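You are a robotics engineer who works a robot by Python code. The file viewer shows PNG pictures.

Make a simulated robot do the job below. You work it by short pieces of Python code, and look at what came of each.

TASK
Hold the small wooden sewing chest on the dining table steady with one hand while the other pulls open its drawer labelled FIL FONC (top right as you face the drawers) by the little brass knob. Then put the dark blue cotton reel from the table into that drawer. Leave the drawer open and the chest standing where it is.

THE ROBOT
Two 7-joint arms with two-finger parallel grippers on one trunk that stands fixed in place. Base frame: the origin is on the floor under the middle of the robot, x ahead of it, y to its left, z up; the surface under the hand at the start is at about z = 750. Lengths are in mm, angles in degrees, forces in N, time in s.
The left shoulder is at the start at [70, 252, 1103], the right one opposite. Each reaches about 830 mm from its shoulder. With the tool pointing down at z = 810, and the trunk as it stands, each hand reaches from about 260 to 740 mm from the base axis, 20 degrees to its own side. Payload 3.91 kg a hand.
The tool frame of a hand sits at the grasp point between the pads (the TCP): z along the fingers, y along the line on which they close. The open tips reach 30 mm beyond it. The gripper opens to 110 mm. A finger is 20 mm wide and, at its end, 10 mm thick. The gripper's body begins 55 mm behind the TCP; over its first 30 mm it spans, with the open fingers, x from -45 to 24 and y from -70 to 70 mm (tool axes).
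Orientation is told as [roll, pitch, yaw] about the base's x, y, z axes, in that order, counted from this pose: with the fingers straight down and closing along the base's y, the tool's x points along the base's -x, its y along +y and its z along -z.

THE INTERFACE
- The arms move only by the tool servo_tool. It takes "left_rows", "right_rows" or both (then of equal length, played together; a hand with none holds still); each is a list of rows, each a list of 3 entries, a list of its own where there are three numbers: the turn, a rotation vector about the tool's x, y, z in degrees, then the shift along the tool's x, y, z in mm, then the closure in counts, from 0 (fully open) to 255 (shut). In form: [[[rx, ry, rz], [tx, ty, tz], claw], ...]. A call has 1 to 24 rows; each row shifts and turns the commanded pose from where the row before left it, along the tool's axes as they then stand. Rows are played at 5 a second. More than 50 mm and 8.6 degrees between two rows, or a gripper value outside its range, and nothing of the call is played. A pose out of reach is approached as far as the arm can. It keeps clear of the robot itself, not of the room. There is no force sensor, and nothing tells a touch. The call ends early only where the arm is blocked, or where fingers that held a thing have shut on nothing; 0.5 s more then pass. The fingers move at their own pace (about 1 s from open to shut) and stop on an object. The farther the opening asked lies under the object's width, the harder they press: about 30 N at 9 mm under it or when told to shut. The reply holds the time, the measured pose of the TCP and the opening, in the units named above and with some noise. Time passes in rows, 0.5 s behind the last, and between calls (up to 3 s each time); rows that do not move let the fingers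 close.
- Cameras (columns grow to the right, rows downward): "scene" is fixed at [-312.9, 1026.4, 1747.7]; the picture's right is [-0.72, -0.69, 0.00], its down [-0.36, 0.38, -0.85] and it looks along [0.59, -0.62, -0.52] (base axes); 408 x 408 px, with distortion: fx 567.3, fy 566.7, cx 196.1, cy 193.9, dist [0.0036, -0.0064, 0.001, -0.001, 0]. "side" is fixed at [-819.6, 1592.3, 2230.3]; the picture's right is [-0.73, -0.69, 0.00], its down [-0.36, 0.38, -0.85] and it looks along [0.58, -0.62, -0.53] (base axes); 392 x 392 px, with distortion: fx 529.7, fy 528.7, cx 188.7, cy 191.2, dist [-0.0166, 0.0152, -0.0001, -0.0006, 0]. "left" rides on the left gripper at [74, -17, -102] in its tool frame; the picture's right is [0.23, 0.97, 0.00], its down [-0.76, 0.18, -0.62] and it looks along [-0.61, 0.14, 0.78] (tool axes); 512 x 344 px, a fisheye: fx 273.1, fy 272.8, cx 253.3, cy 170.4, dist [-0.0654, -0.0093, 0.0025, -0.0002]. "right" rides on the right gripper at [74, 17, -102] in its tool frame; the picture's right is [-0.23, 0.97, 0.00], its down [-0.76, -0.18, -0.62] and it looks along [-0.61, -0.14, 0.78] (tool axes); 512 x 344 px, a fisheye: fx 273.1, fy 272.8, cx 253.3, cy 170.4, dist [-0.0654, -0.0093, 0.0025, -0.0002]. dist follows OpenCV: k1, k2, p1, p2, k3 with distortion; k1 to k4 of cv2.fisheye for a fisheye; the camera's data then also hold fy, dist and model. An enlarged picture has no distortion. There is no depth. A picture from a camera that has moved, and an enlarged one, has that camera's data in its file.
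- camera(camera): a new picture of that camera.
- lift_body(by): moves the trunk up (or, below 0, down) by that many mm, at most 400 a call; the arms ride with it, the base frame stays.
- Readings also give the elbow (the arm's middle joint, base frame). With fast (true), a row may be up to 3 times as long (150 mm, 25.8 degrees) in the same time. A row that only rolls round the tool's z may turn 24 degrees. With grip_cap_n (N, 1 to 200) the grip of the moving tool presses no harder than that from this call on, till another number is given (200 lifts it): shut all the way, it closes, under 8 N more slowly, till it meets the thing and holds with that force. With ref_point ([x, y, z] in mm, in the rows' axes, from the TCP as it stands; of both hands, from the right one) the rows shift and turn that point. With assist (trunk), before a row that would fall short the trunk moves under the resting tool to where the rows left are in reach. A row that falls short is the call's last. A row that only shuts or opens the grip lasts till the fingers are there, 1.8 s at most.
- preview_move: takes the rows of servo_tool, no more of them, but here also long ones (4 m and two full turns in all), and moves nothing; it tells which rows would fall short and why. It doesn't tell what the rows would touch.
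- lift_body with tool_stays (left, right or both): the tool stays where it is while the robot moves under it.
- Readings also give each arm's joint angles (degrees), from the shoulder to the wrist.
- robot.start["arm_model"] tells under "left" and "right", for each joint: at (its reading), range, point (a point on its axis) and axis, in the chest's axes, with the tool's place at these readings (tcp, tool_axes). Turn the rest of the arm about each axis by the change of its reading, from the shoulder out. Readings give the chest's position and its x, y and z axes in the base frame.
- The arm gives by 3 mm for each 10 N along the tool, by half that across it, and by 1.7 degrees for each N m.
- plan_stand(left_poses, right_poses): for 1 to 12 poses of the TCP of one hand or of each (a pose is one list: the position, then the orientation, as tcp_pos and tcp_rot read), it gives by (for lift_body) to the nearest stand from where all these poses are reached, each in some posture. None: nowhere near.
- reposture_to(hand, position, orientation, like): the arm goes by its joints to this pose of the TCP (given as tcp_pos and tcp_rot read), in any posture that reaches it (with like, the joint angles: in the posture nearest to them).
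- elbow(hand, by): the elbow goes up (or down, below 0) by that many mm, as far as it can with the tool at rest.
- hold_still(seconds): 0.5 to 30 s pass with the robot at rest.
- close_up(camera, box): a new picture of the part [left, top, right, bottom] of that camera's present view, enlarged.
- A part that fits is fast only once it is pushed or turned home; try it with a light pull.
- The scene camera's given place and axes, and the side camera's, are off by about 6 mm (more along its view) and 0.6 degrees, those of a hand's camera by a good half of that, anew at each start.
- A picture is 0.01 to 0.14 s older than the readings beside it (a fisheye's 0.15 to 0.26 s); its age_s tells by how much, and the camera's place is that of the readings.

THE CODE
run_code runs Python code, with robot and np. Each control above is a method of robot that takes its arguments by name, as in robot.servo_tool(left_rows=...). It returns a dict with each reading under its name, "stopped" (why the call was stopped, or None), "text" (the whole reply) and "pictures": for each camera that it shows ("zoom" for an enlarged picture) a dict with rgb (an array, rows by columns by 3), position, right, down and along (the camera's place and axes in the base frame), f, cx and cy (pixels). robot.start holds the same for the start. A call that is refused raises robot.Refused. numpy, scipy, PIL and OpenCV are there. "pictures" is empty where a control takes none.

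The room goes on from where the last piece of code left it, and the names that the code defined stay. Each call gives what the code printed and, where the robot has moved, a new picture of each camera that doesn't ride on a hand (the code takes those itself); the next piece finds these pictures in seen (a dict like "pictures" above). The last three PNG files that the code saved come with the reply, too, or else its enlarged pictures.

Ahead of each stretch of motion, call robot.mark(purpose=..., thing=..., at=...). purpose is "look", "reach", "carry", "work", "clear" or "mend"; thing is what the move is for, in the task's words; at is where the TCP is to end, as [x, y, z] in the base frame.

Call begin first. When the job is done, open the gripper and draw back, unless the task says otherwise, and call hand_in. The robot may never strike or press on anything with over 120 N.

Request:
begin()

```text
The code runs in /workdir/runs/start0.
time: 0.0
left_tcp_pos: [315.8, 413.5, 1323.5]
left_tcp_rot: [0.1, 0.0, -0.1]
left_finger_gap: 110.0
left_joint angles: [39.7, 138.7, 20.4, 87.2, 142.7, -115.2, 14.5]
left_elbow: [51.8, 463.8, 1363.0]
right_tcp_pos: [362.5, 33.8, 1312.2]
right_tcp_rot: [0.0, -0.1, 0.1]
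right_finger_gap: 110.1
right_joint angles: [167.2, 0.7, -80.0, 65.1, -47.0, 115.2, -101.1]
right_elbow: [291.7, -225.1, 1352.1]
trunk travel left (down, up): [-368.0, 147.0]
chest position: [52.7, -0.6, 1112.4]
chest axes: [[0.8701, 0.0, -0.4929], [0.0, 1.0, 0.0], [0.4929, 0.0, 0.8701]]
at 0 s; pictures: scene, side
```

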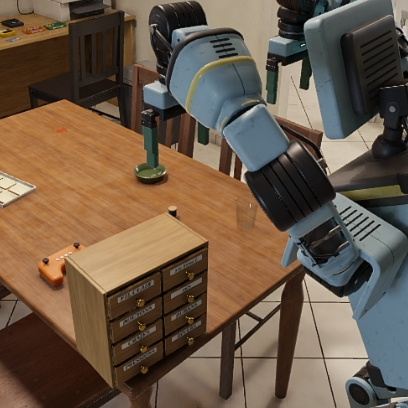

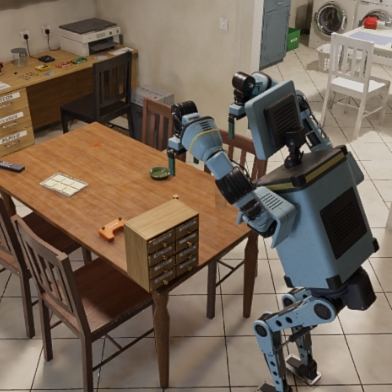

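```python
from PIL import Image
import cv2
def save(p,name,scale=1):
    im=Image.fromarray(np.asarray(p['rgb']).astype(np.uint8))
    if scale!=1: im=im.resize((int(im.width*scale),int(im.height*scale)),Image.LANCZOS)
    im.save(name)
print(robot.start.keys())
print(robot.start['arm_model'])
z1=robot.close_up(camera='scene',box=[50,190,250,390])['pictures']['zoom']
print({k:v for k,v in z1.items() if k!='rgb'}, z1['rgb'].shape)
save(z1,'z1.png')
L0=robot.camera(camera='left')['pictures']['left']
R0=robot.camera(camera='right')['pictures']['right']
print({k:v for k,v in L0.items() if k!='rgb'})
print({k:v for k,v in R0.items() if k!='rgb'})
save(L0,'L0.png',2);save(R0,'R0.png',2)
```

```text
dict_keys(['stopped', 'text', 'time', 'left_tcp_pos', 'left_tcp_rot', 'left_finger_gap', 'left_joint angles', 'left_elbow', 'right_tcp_pos', 'right_tcp_rot', 'right_finger_gap', 'right_joint angles', 'right_elbow', 'trunk travel left (down, up)', 'chest position', 'chest axes', 'pictures', 'arm_model'])
{'left': {'at': [39.66, 138.75, 20.38, 87.17, 142.66, -115.17, 14.53], 'range': [[-66.0, 170.0], [-23.0, 147.0], [-147.0, 147.0], [2.0, 144.0], [-164.0, 164.0], [-115.0, 115.0], [-172.0, 172.0]], 'point': [[20.0, 182.0, 0.0], [20.0, 252.0, 0.0], [-27.9, 317.8, 57.8], [-122.4, 463.6, 215.9], [-83.5, 461.2, 311.0], [31.5, 413.4, 478.7], [58.7, 413.5, 430.9]], 'axis': [[0.0, -1.0, 0.0], [0.7699, 0.0, 0.6382], [0.4798, -0.6594, -0.5788], [0.6626, 0.7047, -0.2536], [-0.5507, 0.2289, -0.8027], [-0.2189, -0.9676, -0.1258], [-0.4948, -0.0011, 0.869]], 'slides': [False, False, False, False, False, False, False], 'tcp': [125.5, 413.6, 313.5], 'tool_axes': [[-0.869, 0.0016, -0.4948], [0.0009, 1.0, 0.0017], [0.4948, 0.0011, -0.869]]}, 'right': {'at': [167.24, 0.66, -79.98, 65.12, -47.0, 115.16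, -101.06], 'range': [[-66.0, 170.0], [-23.0, 147.0], [-147.0, 147.0], [2.0, 144.0], [-164.0, 164.0], [-115.0, 115.0], [-172.0, 172.0]], 'point': [[20.0, -182.0, 0.0], [20.0, -252.0, 0.0], [42.1, -253.1, 97.4], [88.5, -226.3, 326.0], [90.9, -151.7, 396.7], [78.6, 33.9, 491.8], [105.7, 33.9, 444.0]], 'axis': [[0.0, -1.0, 0.0], [0.9753, 0.0, -0.2209], [0.2209, -0.0115, 0.9752], [-0.9608, -0.174, 0.2156], [-0.0587, 0.8884, 0.4553], [-0.8533, 0.192, -0.4848], [0.4939, -0.0004, -0.8695]], 'slides': [False, False, False, False, False, False, False], 'tcp': [172.4, 33.8, 326.6], 'tool_axes': [[-0.8695, 0.0001, -0.4939], [0.0003, 1.0, -0.0003], [0.4939, -0.0004, -0.8695]]}}
{'position': array([-312.9, 1026.4, 1747.7]), 'right': array([-0.7207, -0.6932,  0.    ]), 'down': array([-0.3611,  0.3754, -0.8536]), 'along': array([ 0.5917, -0.6152, -0.5209]), 'f': 1157.5, 'cx': 297.8, 'cy': 7.9, 'age_s': 0.07} (408, 408, 3)
{'position': array([ 244. ,  396.3, 1425.4]), 'right': array([-2.252e-01,  9.743e-01, -2.000e-04]), 'down': array([0.7609, 0.176 , 0.6245]), 'along': array([ 0.6084,  0.1406, -0.7811]), 'f': 273.1, 'cx': 253.3, 'cy': 170.4, 'fy': 272.8, 'dist': array([-0.0654, -0.0093,  0.0025, -0.0002]), 'model': 'fisheye', 'age_s': 0.223}
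{'position': array([ 290.2,   51.6, 1413. ]), 'right': array([ 0.2276,  0.9737, -0.0013]), 'down': array([ 0.7608, -0.177 ,  0.6244]), 'along': array([ 0.6078, -0.1432, -0.781 ]), 'f': 273.1, 'cx': 253.3, 'cy': 170.4, 'fy': 272.8, 'dist': array([-0.0654, -0.0093,  0.0025, -0.0002]), 'model': 'fisheye', 'age_s': 0.169}
at 0 s; pictures: z1.png, L0.png, R0.png
```

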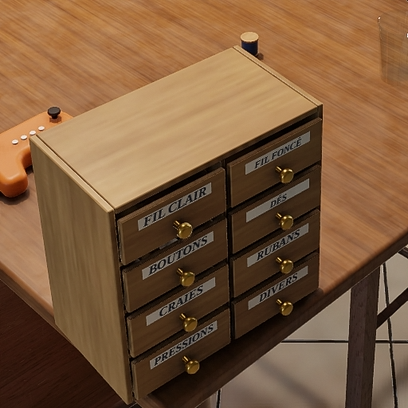

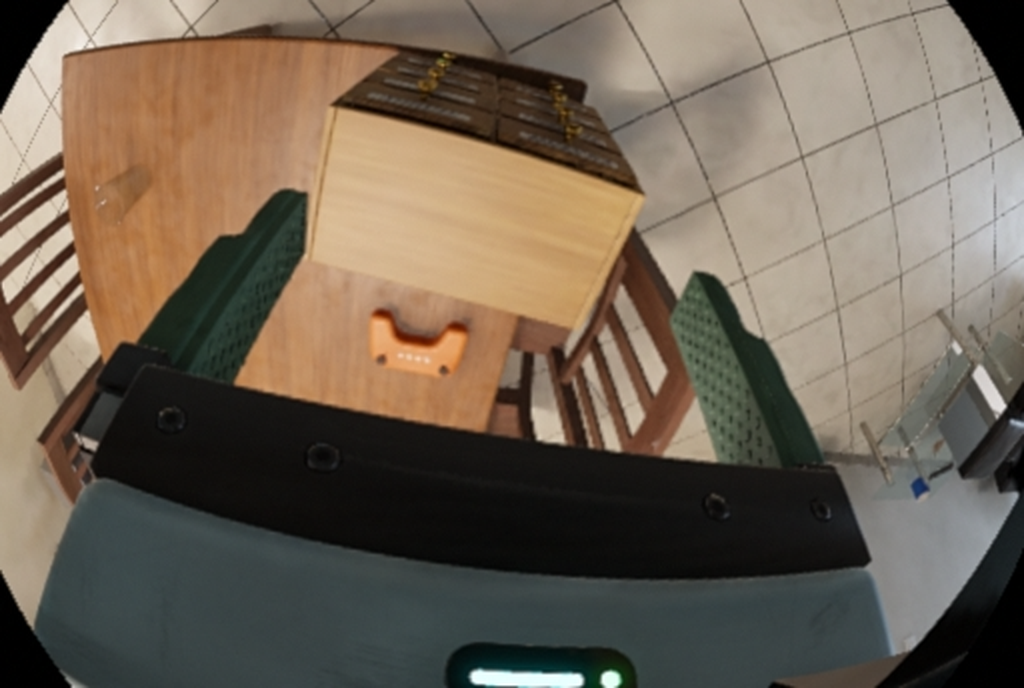

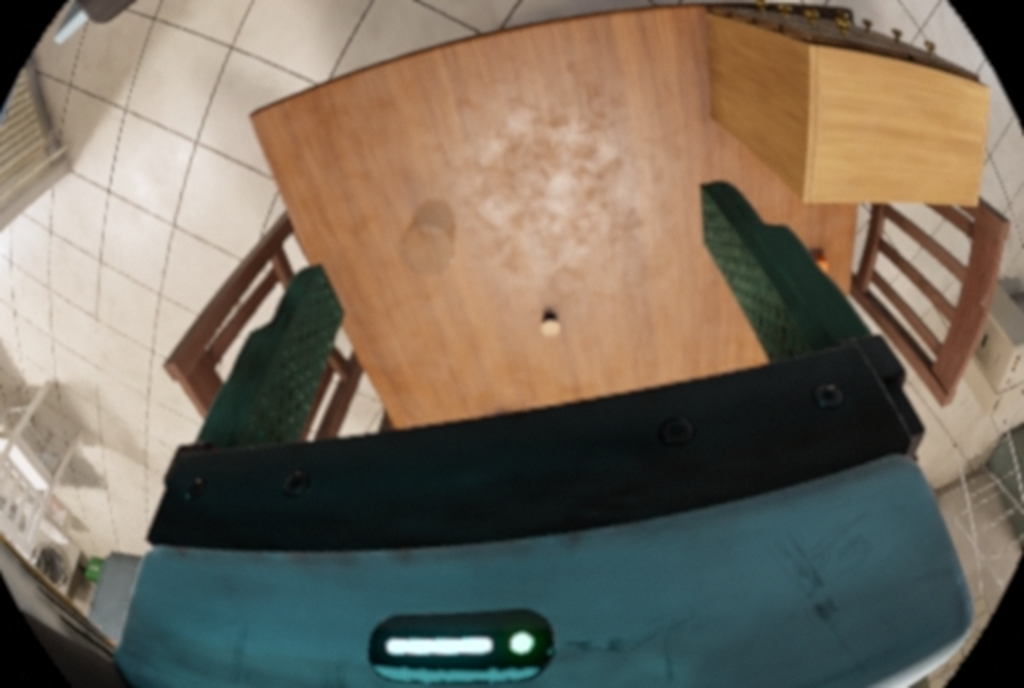

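```python
def ray(p,u,v):
    f=p['f']; fy=p.get('fy',f)
    x=(u-p['cx'])/f; y=(v-p['cy'])/fy
    if 'dist' in p and p.get('dist') is not None:
        K=np.array([[f,0,p['cx']],[0,fy,p['cy']],[0,0,1.]])
        pt=np.array([[[u,v]]],float)
        if p.get('model')=='fisheye':
            x,y=cv2.fisheye.undistortPoints(pt,K,np.array(p['dist'],float))[0,0]
        else:
            x,y=cv2.undistortPoints(pt,K,np.array(p['dist'],float))[0,0]
    d=np.array(p['right'])*x+np.array(p['down'])*y+np.array(p['along'])
    return np.array(p['position'],float), d/np.linalg.norm(d)
def proj(p,P):
    P=np.atleast_2d(np.array(P,float))-np.array(p['position'])
    c=np.stack([P@p['right'],P@p['down'],P@p['along']],1)
    f=p['f']; fy=p.get('fy',f)
    K=np.array([[f,0,p['cx']],[0,fy,p['cy']],[0,0,1.]])
    if p.get('dist') is not None:
        if p.get('model')=='fisheye':
            return cv2.fisheye.projectPoints(c[None],np.zeros(3),np.zeros(3),K,np.array(p['dist'],float))[0][0]
        return cv2.projectPoints(c,np.zeros(3),np.zeros(3),K,np.array(p['dist'],float))[0][:,0]
    return np.stack([c[:,0]/c[:,2]*f+p['cx'],c[:,1]/c[:,2]*fy+p['cy']],1)
def onz(p,u,v,z):
    o,d=ray(p,u,v); return o+d*(z-o[2])/d[2]
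def tri(obs):
    A=np.zeros((3,3));b=np.zeros(3);rs=[]
    for p,u,v in obs:
        o,d=ray(p,u,v);M=np.eye(3)-np.outer(d,d);A+=M;b+=M@o;rs.append((o,M))
    X=np.linalg.solve(A,b)
    return X,[round(float(np.linalg.norm(M@(X-o))),1) for o,M in rs]
np.set_printoptions(precision=1,suppress=True)
def zoom(cam,box,name=None,scale=2):
    z=robot.close_up(camera=cam,box=box)['pictures']['zoom']
    if name: save(z,name,scale)
    return z
zs=zoom('scene',[50,190,250,400],'a.png',2.5)
zl=zoom('left',[150,10,340,180],'b.png',2)
zr=zoom('right',[340,0,510,120],'c.png',2)
for z in (zs,zl,zr): print({k:v for k,v in z.items() if k!='rgb'}, z['rgb'].shape)
```

```text
{'position': array([-312.9, 1026.4, 1747.7]), 'right': array([-0.7, -0.7,  0. ]), 'down': array([-0.4,  0.4, -0.9]), 'along': array([ 0.6, -0.6, -0.5]), 'f': 1102.4, 'cx': 293.3, 'cy': 7.5, 'age_s': 0.07} (408, 408, 3)
{'position': array([ 244. ,  396.3, 1425.4]), 'right': array([-0.2,  1. , -0. ]), 'down': array([0.8, 0.2, 0.6]), 'along': array([ 0.6,  0.1, -0.8]), 'f': 586.6, 'cx': 281.3, 'cy': 463.7, 'age_s': 0.223} (512, 512, 3)
{'position': array([ 290.2,   51.6, 1413. ]), 'right': array([ 0.2,  1. , -0. ]), 'down': array([ 0.8, -0.2,  0.6]), 'along': array([ 0.6, -0.1, -0.8]), 'f': 262.7, 'cx': -51.5, 'cy': 563.1, 'age_s': 0.169} (512, 512, 3)
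at 0 s; pictures: a.png, b.png, c.png
```

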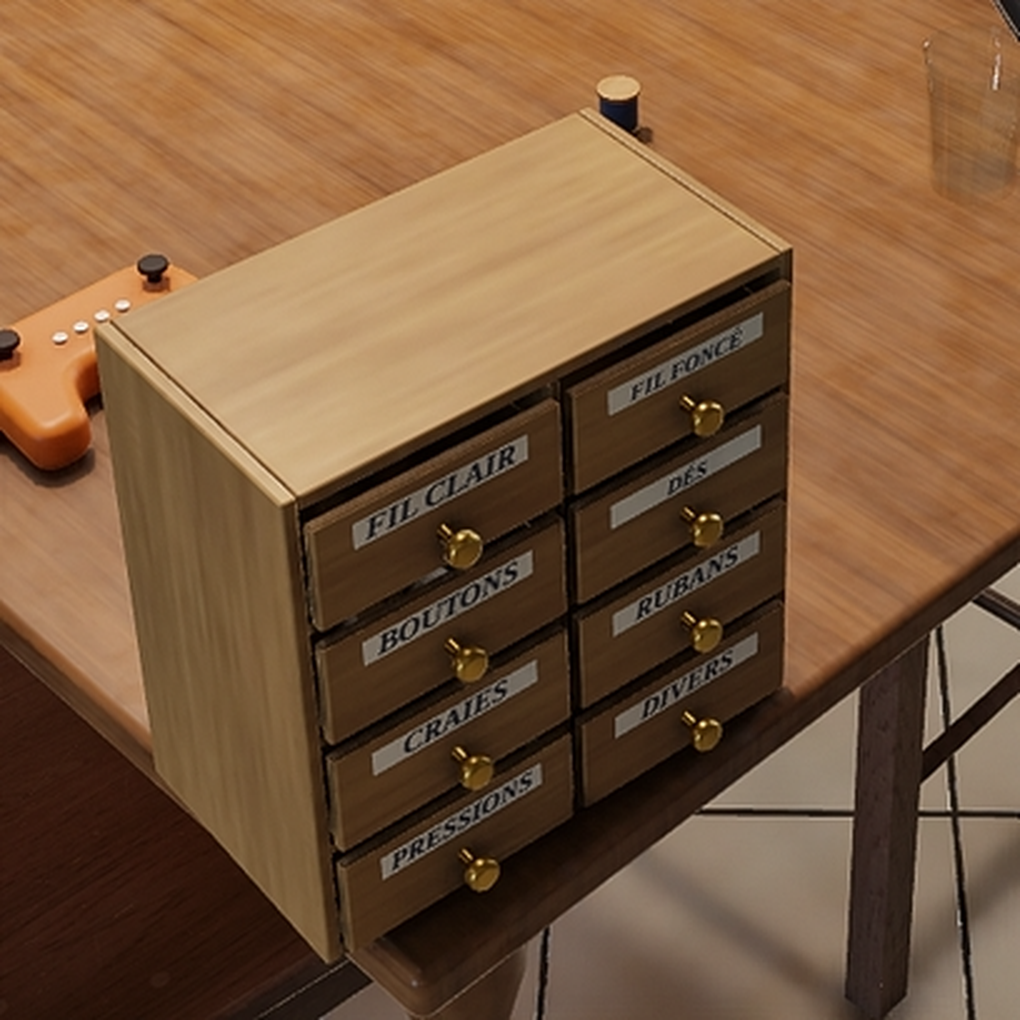

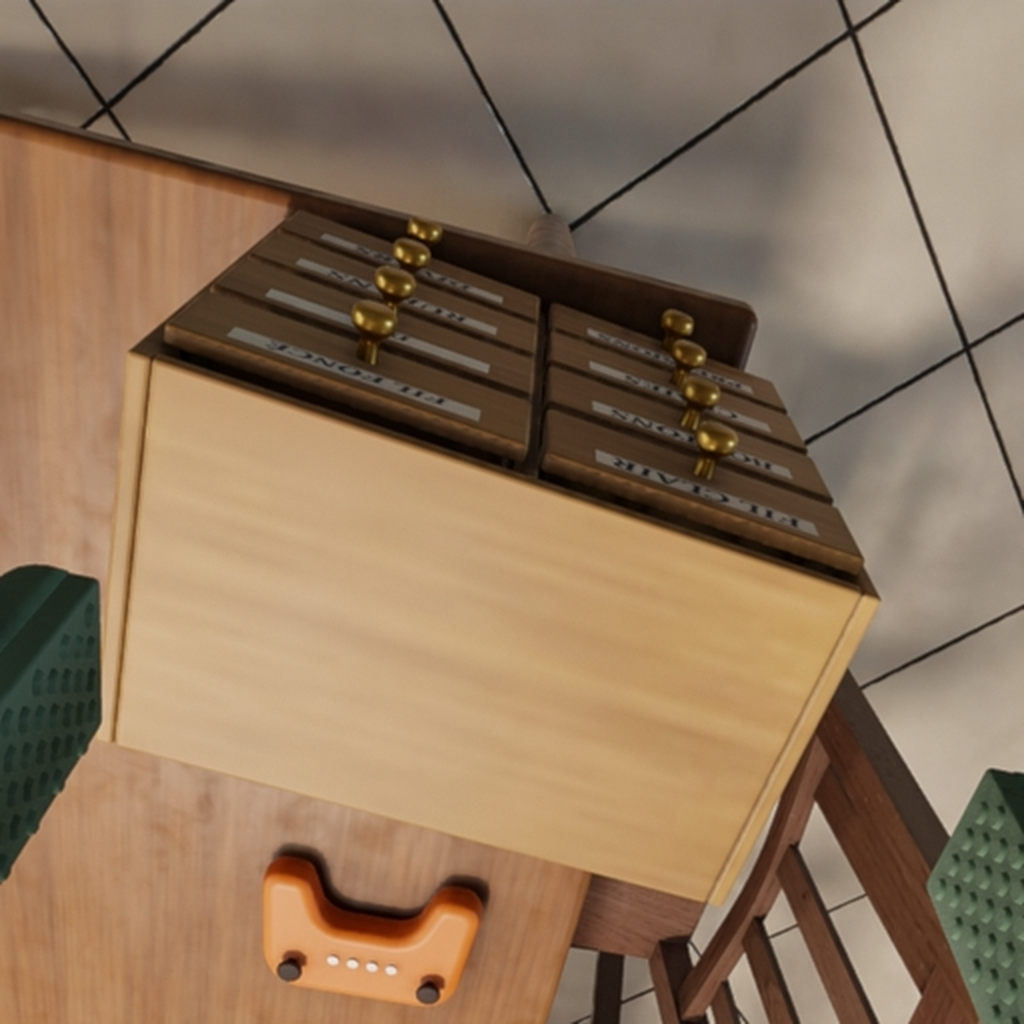

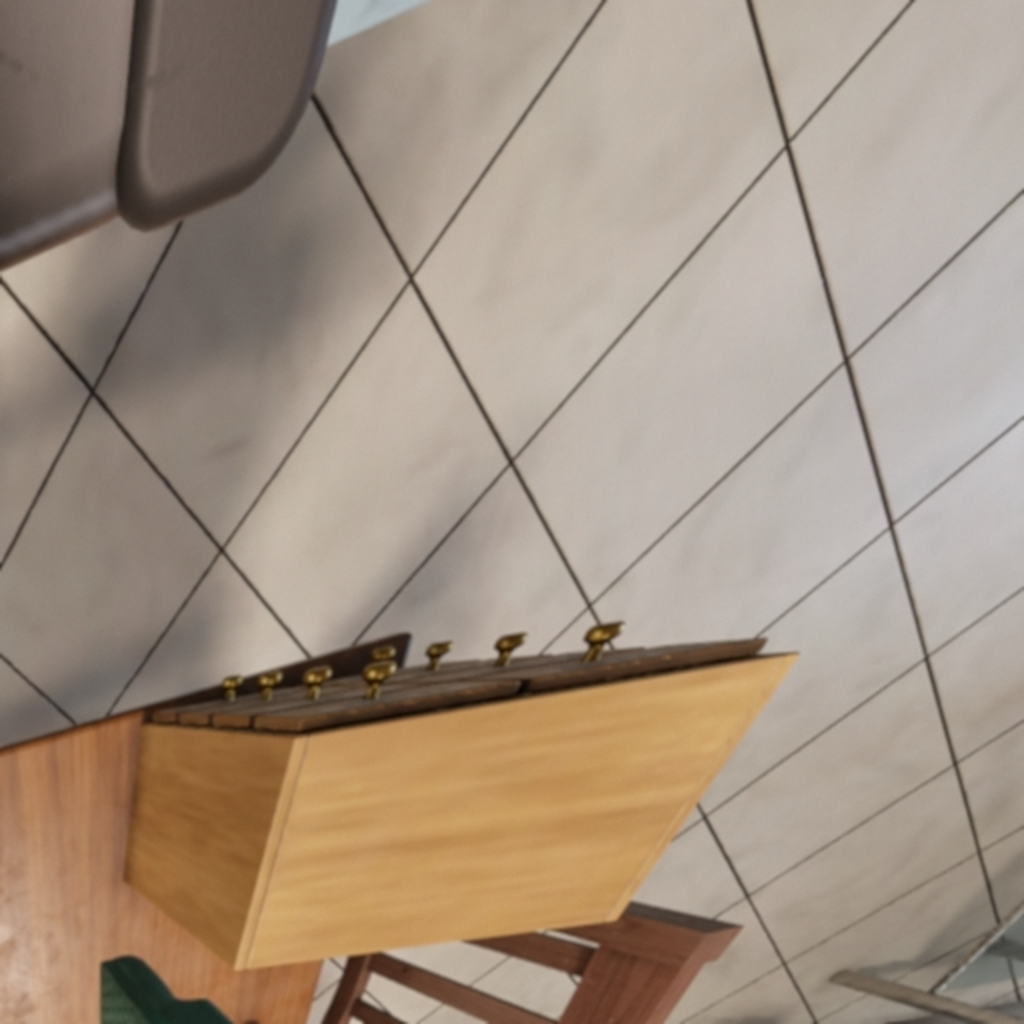

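```python
def o(p,s,u,v): return (p,(u+.5)/s-.5,(v+.5)/s-.5)
pts={
'top FR':[o(zs,2.5,793,249),o(zl,2,130,350),o(zr,2,296,736)],
'top FL':[o(zs,2.5,289,505),o(zl,2,880,599),o(zr,2,799,653)],
'top BR':[o(zs,2.5,587,107),o(zl,2,100,738),o(zr,2,235,968)],
'top BL':[o(zs,2.5,95,327),o(zl,2,722,905),o(zr,2,618,920)],
'knob FF':[o(zs,2.5,707,417),o(zl,2,374,318),o(zr,2,380,670)],
'knob FC':[o(zs,2.5,463,548),o(zl,2,717,438),o(zr,2,604,632)],
'knob DES':[o(zs,2.5,707,528),o(zl,2,395,282),o(zr,2,318,675)],
'knob RUB':[o(zs,2.5,706,633),o(zl,2,412,253),o(zr,2,271,679)],
'knob DIV':[o(zs,2.5,706,734),o(zl,2,425,230),o(zr,2,233,682)],
'bot FR':[o(zs,2.5,783,686),o(zl,2,294,211),o(zr,2,143,724)],
}
P={}
for k,v in pts.items():
    P[k],r=tri(v); print(k,P[k],r, tri(v[1:]), tri(v[:2]))
print(onz(*o(zr,2,125,880),750), onz(*o(zs,2.5,335,965),750), onz(*o(zs,2.5,155,770),750))
print('table corner',onz(*o(zs,2.5,425,990),750),onz(*o(zl,2,755,308),750))
zs2=zoom('scene',[150,180,270,250],'a.png',2.5)
zr2=zoom('right',[245,130,305,190],'b.png',2)
zd=zoom('side',[90,150,270,310],'c.png',2.5)
```

```text
top FR [ 361.6  283.5 1015.6] [2.5, 2.6, 2.9] (array([ 360.1,  282. , 1018.9]), [2.1, 2.1]) (array([ 365.4,  280.9, 1011.4]), [1.3, 1.3])
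top FL [ 385.7  549.4 1016.7] [2.9, 2.0, 3.5] (array([ 383.7,  546.3, 1019.3]), [2.1, 2.1]) (array([ 388.6,  549.2, 1015.3]), [1.4, 1.4])
top BR [ 508.   271.5 1017.5] [2.9, 1.6, 3.7] (array([ 506.3,  270.6, 1018. ]), [2.4, 2.4]) (array([ 511.4,  270.4, 1016.3]), [1.2, 1.2])
top BL [ 532.7  537.1 1018.3] [4.0, 2.7, 3.7] (array([ 528.1,  532.6, 1022.1]), [1.7, 1.7]) (array([ 537.4,  536.5, 1015.8]), [2.3, 2.3])
knob FF [345.5 354.4 969.8] [3.2, 2.8, 3.2] (array([343.7, 352. , 973.9]), [2.0, 2.0]) (array([349. , 352.6, 966. ]), [1.9, 1.9])
knob FC [358.  484.2 969. ] [4.2, 2.5, 3.8] (array([355.6, 480.7, 972.5]), [1.9, 1.9]) (array([361.2, 483.7, 966.8]), [2.6, 2.6])
knob DES [345.5 354.7 905.7] [3.3, 2.8, 3.0] (array([343.7, 352.2, 910.7]), [1.8, 1.8]) (array([348.9, 353. , 901.8]), [2.1, 2.1])
knob RUB [345.7 355.3 842.1] [3.5, 3.1, 2.8] (array([343.7, 352.6, 848.5]), [1.4, 1.4]) (array([348.9, 353.5, 837.8]), [2.5, 2.5])
knob DIV [345.9 355.6 777.5] [3.6, 3.6, 2.8] (array([343.7, 352.4, 786.2]), [1.3, 1.3]) (array([349.4, 353.3, 772. ]), [2.6, 2.6])
bot FR [359.6 287.5 749.1] [3.2, 2.8, 0.3] (array([358. , 286.1, 752. ]), [1.0, 1.0]) (array([359.7, 287.5, 749.1]), [3.0, 3.0])
[505.6 274.6 750. ] [388.6 553.1 750. ] [541.  539.9 750. ]
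table corner [349.4 534.2 750. ] [347.  522.1 750. ]
at 0 s; pictures: a.png, b.png, c.png
```

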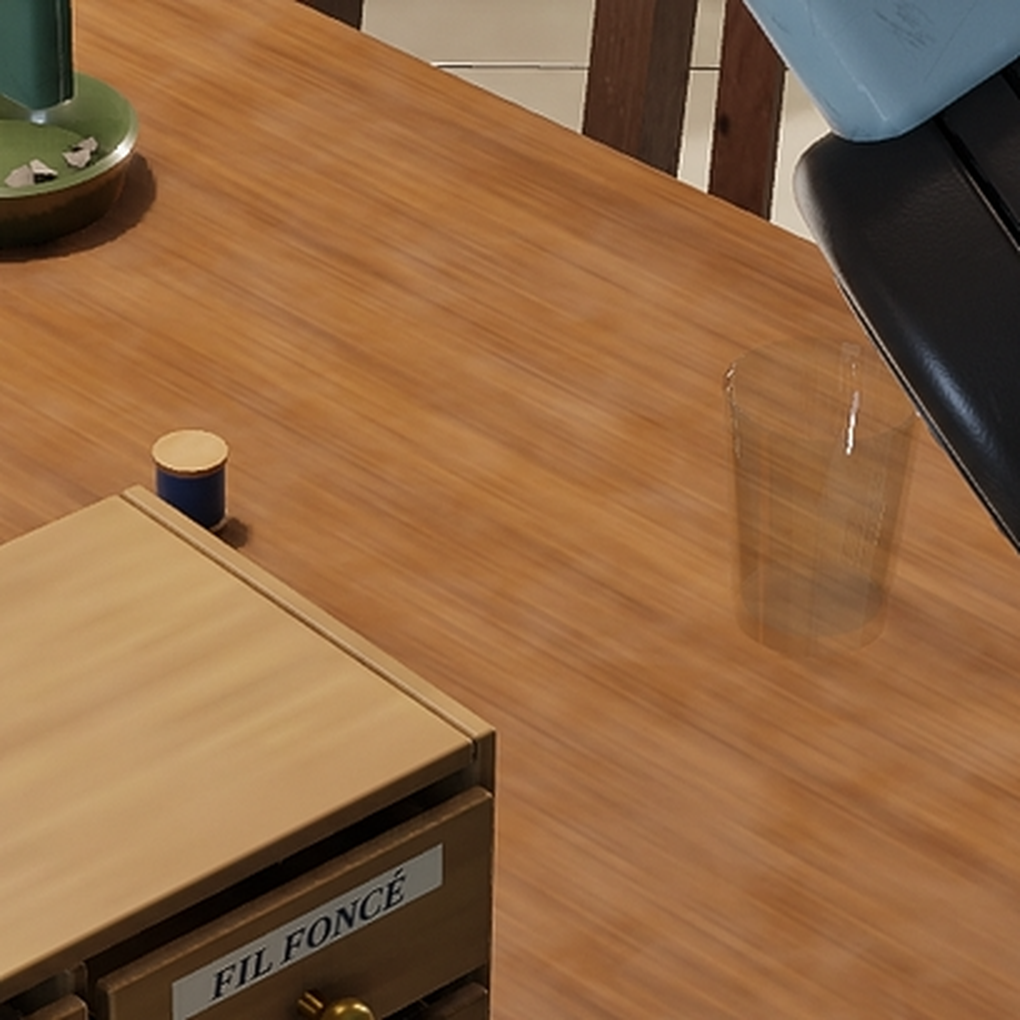

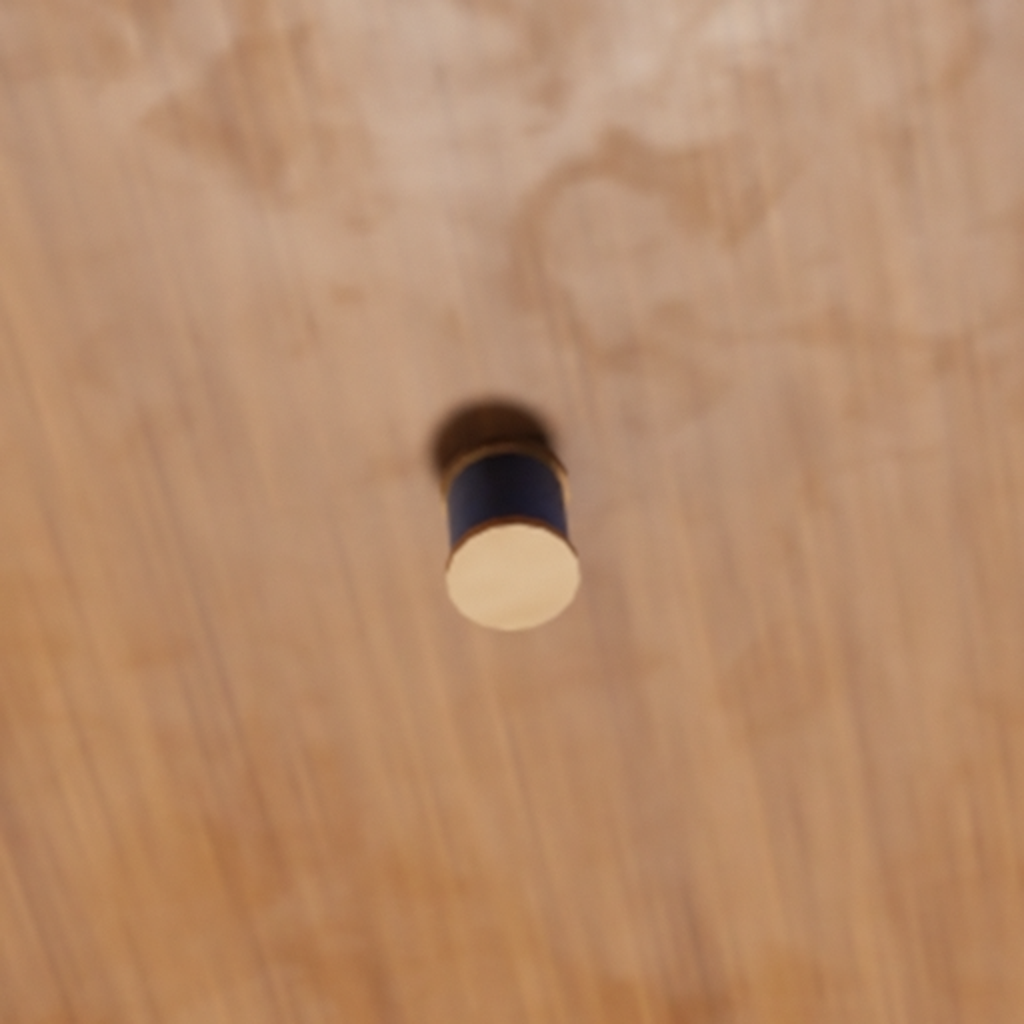

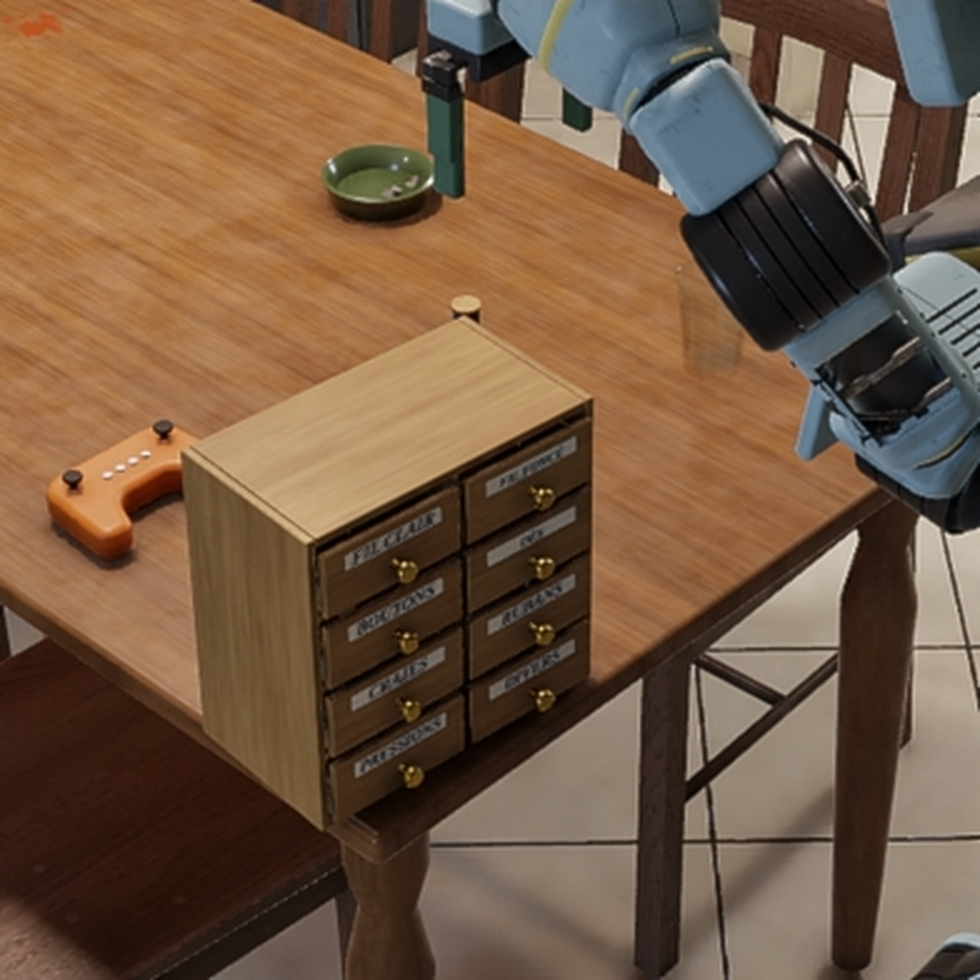

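```python
rt,r=tri([o(zs2,2.5,191,451),o(zr2,2,513,577)]);print('reel top',rt,r)
print(tri([o(zs2,2.5,191,451),o(zr2,2,513,577),o(zd,2.5,466,303)]))
def size(p,s,a,b,P):
    o1,d1=ray(*o(p,s,*a));o2,d2=ray(*o(p,s,*b));return np.arccos(d1@d2)*np.linalg.norm(P-o1)
print('dia',size(zs2,2.5,(153,451),(229,451),rt),size(zr2,2,(446,579),(580,573),rt))
for h in (745,750,755,760): print(h,(proj(zs2,[rt[0],rt[1],h])+.5)*2.5,(proj(zr2,[rt[0],rt[1],h])+.5)*2)
print('glass',onz(*o(zs2,2.5,812,615),750), size(zs2,2.5,(725,385),(918,400),onz(*o(zs2,2.5,812,615),750)))
print('knob dia',size(zl,2,(351,314),(397,322),P['knob FF']),size(zs,2.5,(690,417),(724,417),P['knob FF']))
print('knob root',tri([o(zs,2.5,686,402),o(zl,2,368,359),o(zr,2,372,696)]))
print('drawer front top R',tri([o(zs,2.5,789,284),o(zl,2,168,324)]))
print('drawer front top L',tri([o(zs,2.5,575,396),o(zl,2,527,447)]))
print('drawer front bot R',tri([o(zs,2.5,787,384),o(zl,2,213,288)]))
print('drawer front bot L',tri([o(zs,2.5,578,494),o(zl,2,532,400)]))
print('bowl',onz(*o(zd,2.5,380,200),750))
za=zoom('scene',[150,240,218,308],'a.png',2.5)
zb=zoom('left',[165,20,255,80],'b.png',2)
zc=zoom('right',[385,0,455,45],'c.png',2)
```

```text
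reel top [771.    4.9 787.6] [1.0, 1.0]
(array([764.9,   6.9, 801. ]), [8.2, 4.5, 10.4])
dia 27.860424222184754 27.5529161181754
745 [[196.2 549.9]] [[503.  461.8]]
750 [[195.9 538.7]] [[504.4 475.5]]
755 [[195.6 527.5]] [[505.8 489.2]]
760 [[195.3 516.2]] [[507.3 503.1]]
glass [ 574.1 -115.1  750. ] 69.91393435623466
knob dia 15.988047941838547 14.904539102173667
knob root (array([358.9, 353.8, 969.9]), [3.3, 2.7, 3.7])
drawer front top R (array([ 358.1,  290.4, 1000.6]), [1.9, 1.9])
drawer front top L (array([ 369.1,  412.8, 1001.6]), [1.3, 1.3])
drawer front bot R (array([357. , 292.1, 945. ]), [1.8, 1.8])
drawer front bot L (array([367.9, 413.5, 948.2]), [2.0, 2.0])
bowl [1037.3 -143.9  750. ]
at 0 s; pictures: a.png, b.png, c.png
```

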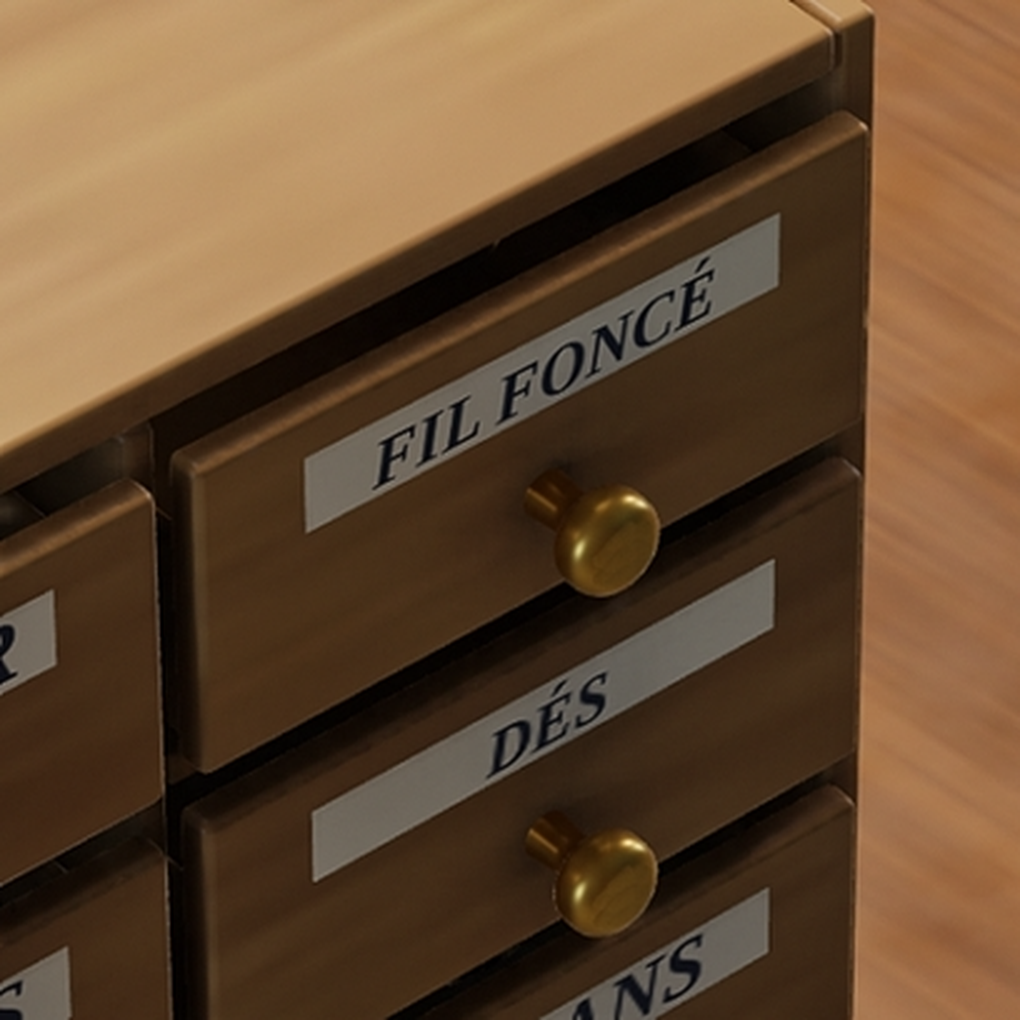

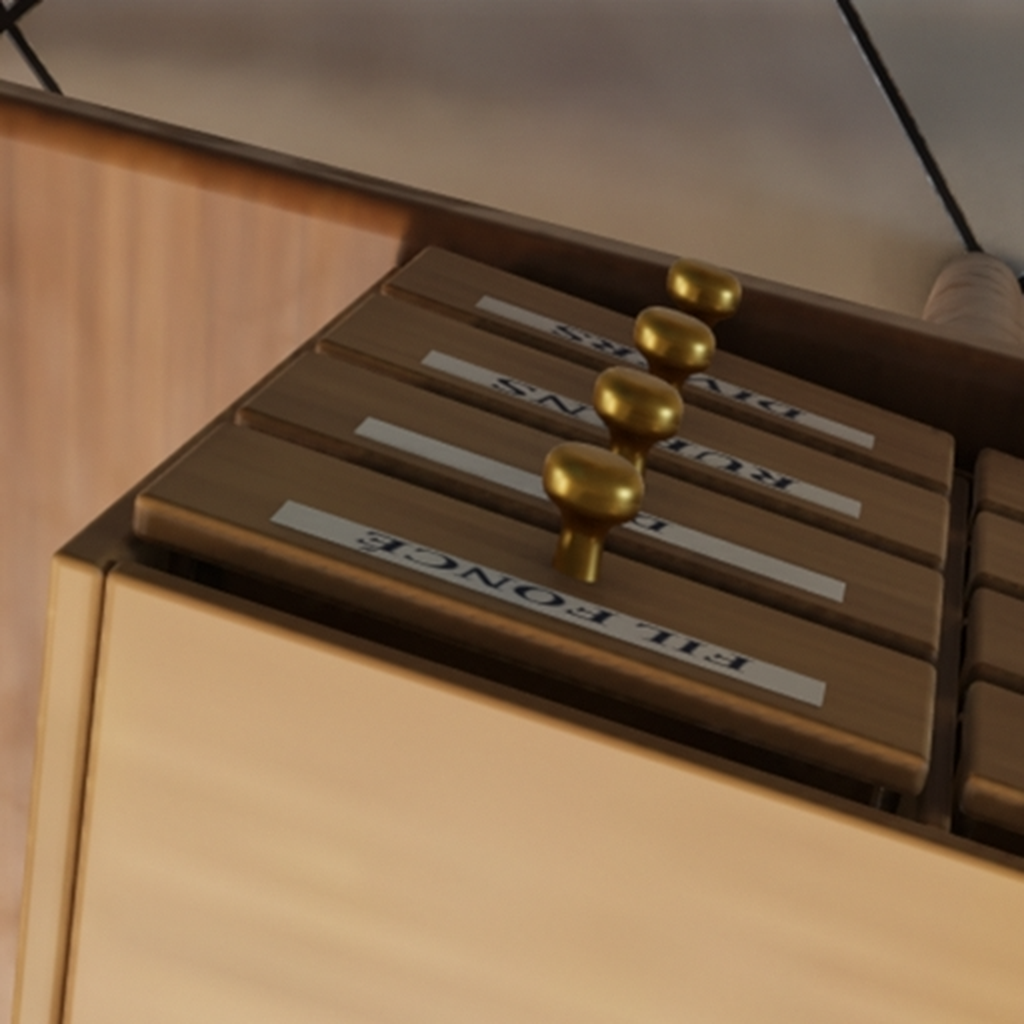

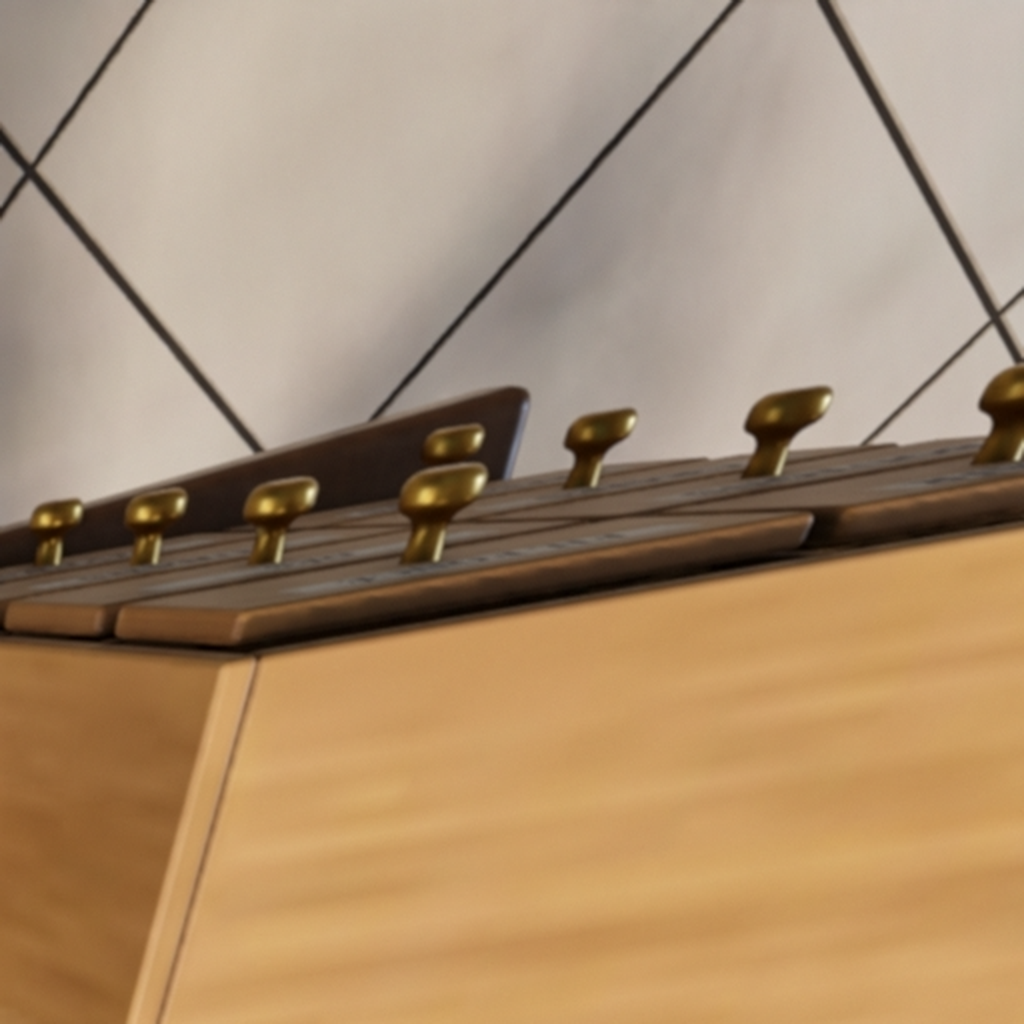

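```python
from scipy.spatial.transform import Rotation as Rot, Slerp
R0m=np.diag([-1.,1,-1])
def Rm(rpy): return Rot.from_euler('xyz',rpy,degrees=True).as_matrix()@R0m
def rpy(R): return Rot.from_matrix(R@R0m.T).as_euler('xyz',degrees=True)
S=robot.start
def row_between(p0,Ra,p1,Rb,claw):
    return [list(map(float,Rot.from_matrix(Ra.T@Rb).as_rotvec(degrees=True))),list(map(float,Ra.T@(np.array(p1)-np.array(p0)))),int(round(claw))]
def prev(hand,poses,st=None):
    st=st or S
    p=np.array(st[hand+'_tcp_pos']);R=Rm(st[hand+'_tcp_rot']);rows=[]
    for q,r in poses:
        Rb=Rm(r) if np.shape(r)==(3,) else r
        rows.append(row_between(p,R,q,Rb,0));p=np.array(q);R=Rb
    return robot.preview_move(**{hand+'_rows':rows})
for pitch in (0,-15,-25,-35,-45,-55):
    r=robot.plan_stand(right_poses=[[771+18*np.sin(np.radians(pitch)),3,772+18*np.cos(np.radians(pitch)),0,pitch,20]]);print(pitch,r['text'])
for pitch,yaw in ((0,90),(-15,70),(-30,60),(-30,85),(-45,70),(-45,85)):
    r=robot.plan_stand(right_poses=[[312,350,990,0,pitch,yaw]]);print(pitch,yaw,r['text'])
r=prev('left',[([330,370,1050],[-30,-15,-5]),([340,360,985],[-30,-15,-5]),([245,369,985],[-30,-15,-5])]);print(r)
r=prev('right',[([450,320,1100],[0,-25,55]),([450,330,1040],[0,-25,55])]);print(r)
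```

```text
0 by: None
-15 by: None
-25 by: None
-35 by: -300.0
-45 by: -300.0
-55 by: -300.0
0 90 by: None
-15 70 by: None
-30 60 by: None
-30 85 by: None
-45 70 by: None
-45 85 by: None
{'stopped': None, 'text': 'every row is in reach', 'every row is in reach': '', 'pictures': {}}
{'stopped': None, 'text': "right hand would fall short: row 1, 2 (row 1: the arm would meet the robot's body; short by 215.0 mm and 35.0 degrees; no clear posture reaches the last pose from here; with assist the robot looks for a place from which the rows are in reach)", 'right hand would fall short': "row 1, 2 (row 1: the arm would meet the robot's body; short by 215.0 mm and 35.0 degrees; no clear posture reaches the last pose from here; with assist the robot looks for a place from which the rows are in reach)", 'pictures': {}}
at 0 s; pictures: scene, side
```

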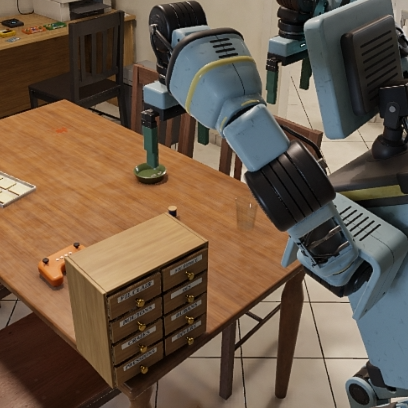

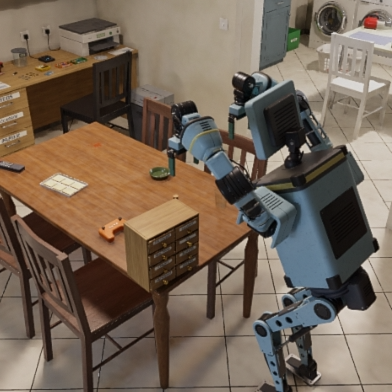

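```python
AM=S['arm_model']
def fk(hand,q,st=None,full=False):
    st=st or S
    m=AM[hand];T=np.eye(4);pts=[];axs=[]
    for i in range(7):
        a=np.array(m['axis'][i]);a/=np.linalg.norm(a);p=np.array(m['point'][i])
        pts.append(T[:3,:3]@p+T[:3,3]);axs.append(T[:3,:3]@a)
        R=Rot.from_rotvec(a*np.radians(q[i]-m['at'][i])).as_matrix()
        M=np.eye(4);M[:3,:3]=R;M[:3,3]=p-R@p;T=T@M
    C=np.array(st['chest axes']).T;c=np.array(st['chest position'])
    tcp=C@(T[:3,:3]@np.array(m['tcp'])+T[:3,3])+c
    R=C@T[:3,:3]@np.array(m['tool_axes']).T
    if full: return tcp,R,np.array(pts)@C.T+c,np.array(axs)@C.T
    return tcp,R
for h in ('left','right'):
    t,R,pp,aa=fk(h,S[h+'_joint angles'],full=True);print(t,rpy(R),pp[[1,3,5]])
for hand,yaw in (('left',-20),('left',-35),('right',20)):
  for pitch in (-35,-45,-55,-65,-75):
    R=Rm([0,pitch,yaw]);p=np.array([771,5,772])-R[:,2]*15
    r=robot.plan_stand(**{hand+'_poses':[list(p)+[0,pitch,yaw]]});print(hand,pitch,yaw,r['text'])
    r=prev(hand,[([560,150 if hand=='left' else -50,1150],[0,pitch*.7,yaw*.7]),(p+[-50,0,80],R),(p,R)]);print('    ',r['text'])
```

```text
[ 316.1  412.9 1323.3] [ 0.  -0.1 -0.2] [[  70.1  251.4 1102.5]
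 [  52.5  463.2 1360.4]
 [ 315.8  412.9 1513.4]]
[ 364.1   32.8 1311.5] [-0. -0. -0.] [[  70.1 -252.6 1102.5]
 [ 290.6 -227.1 1352.3]
 [ 364.1   32.9 1501.5]]
left -35 -20 by: -300.0
     left hand would fall short: row 2, 3 (row 2: joint 2 at its end (1 is at the shoulder); short by 309.0 mm and 11.0 degrees; the last pose is in reach with the trunk moved by -50.0 mm; with assist the robot looks for a place from which the rows are in reach)
left -45 -20 by: -300.0
     left hand would fall short: row 2, 3 (row 2: joint 2 at its end (1 is at the shoulder); short by 253.0 mm and 10.0 degrees; another posture of the arm reaches the last pose; with assist the robot looks for a place from which the rows are in reach)
left -55 -20 by: -300.0
     left hand would fall short: row 2, 3 (row 2: joint 2 at its end (1 is at the shoulder); short by 209.0 mm and 11.0 degrees; another posture of the arm reaches the last pose; with assist the robot looks for a place from which the rows are in reach)
left -65 -20 by: -300.0
     left hand would fall short: row 2, 3 (row 2: joint 2 at its end (1 is at the shoulder); short by 177.0 mm and 11.0 degrees; another posture of the arm reaches the last pose; with assist the robot looks for a place from which the rows are in reach)
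left -75 -20 by: -200.0
     left hand would fall short: row 2, 3 (row 2: joint 1, 2 at its end (1 is at the shoulder); short by 156.0 mm and 10.0 degrees; another posture of the arm reaches the last pose; with assist the robot looks for a place from which the rows are in reach)
left -35 -35 by: -300.0
     left hand would fall short: row 2, 3 (row 2: joint 2 at its end (1 is at the shoulder); short by 276.0 mm and 12.0 degrees; the last pose is in reach with the trunk moved by -50.0 mm; with assist the robot looks for a place from which the rows are in reach)
left -45 -35 by: -300.0
     left hand would fall short: row 2, 3 (row 2: joint 2 at its end (1 is at the shoulder); short by 209.0 mm and 11.0 degrees; another posture of the arm reaches the last pose; with assist the robot looks for a place from which the rows are in reach)
left -55 -35 by: -300.0
     left hand would fall short: row 2, 3 (row 2: joint 2 at its end (1 is at the shoulder); short by 155.0 mm and 8.0 degrees; another posture of the arm reaches the last pose; with assist the robot looks for a place from which the rows are in reach)
left -65 -35 by: -300.0
     left hand would fall short: row 2, 3 (row 2: joint 1, 2 at its end (1 is at the shoulder); short by 123.0 mm and 8.0 degrees; another posture of the arm reaches the last pose; with assist the robot looks for a place from which the rows are in reach)
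left -75 -35 by: -300.0
     left hand would fall short: row 2, 3 (row 2: joint 1, 2 at its end (1 is at the shoulder); short by 107.0 mm and 7.0 degrees; another posture of the arm reaches the last pose; with assist the robot looks for a place from which the rows are in reach)
right -35 20 by: -300.0
     right hand would fall short: row 3 (row 3: the arm is stretched; short by 12.0 mm and 0.0 degrees; the last pose is in reach with the trunk moved by -50.0 mm; with assist the robot looks for a place from which the rows are in reach)
right -45 20 by: -300.0
     every row is in reach
right -55 20 by: -300.0
     every row is in reach
right -65 20 by: -300.0
     right hand would fall short: row 2, 3 (row 2: joint 5 at its end (1 is at the shoulder); short by 17.0 mm and 1.0 degrees; another posture of the arm reaches the last pose; with assist the robot looks for a place from which the rows are in reach)
right -75 20 by: -200.0
     right hand would fall short: row 2, 3 (row 2: joint 5 at its end (1 is at the shoulder); short by 95.0 mm and 7.0 degrees; another posture of the arm reaches the last pose; with assist the robot looks for a place from which the rows are in reach)
at 0 s; pictures: scene, side
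```

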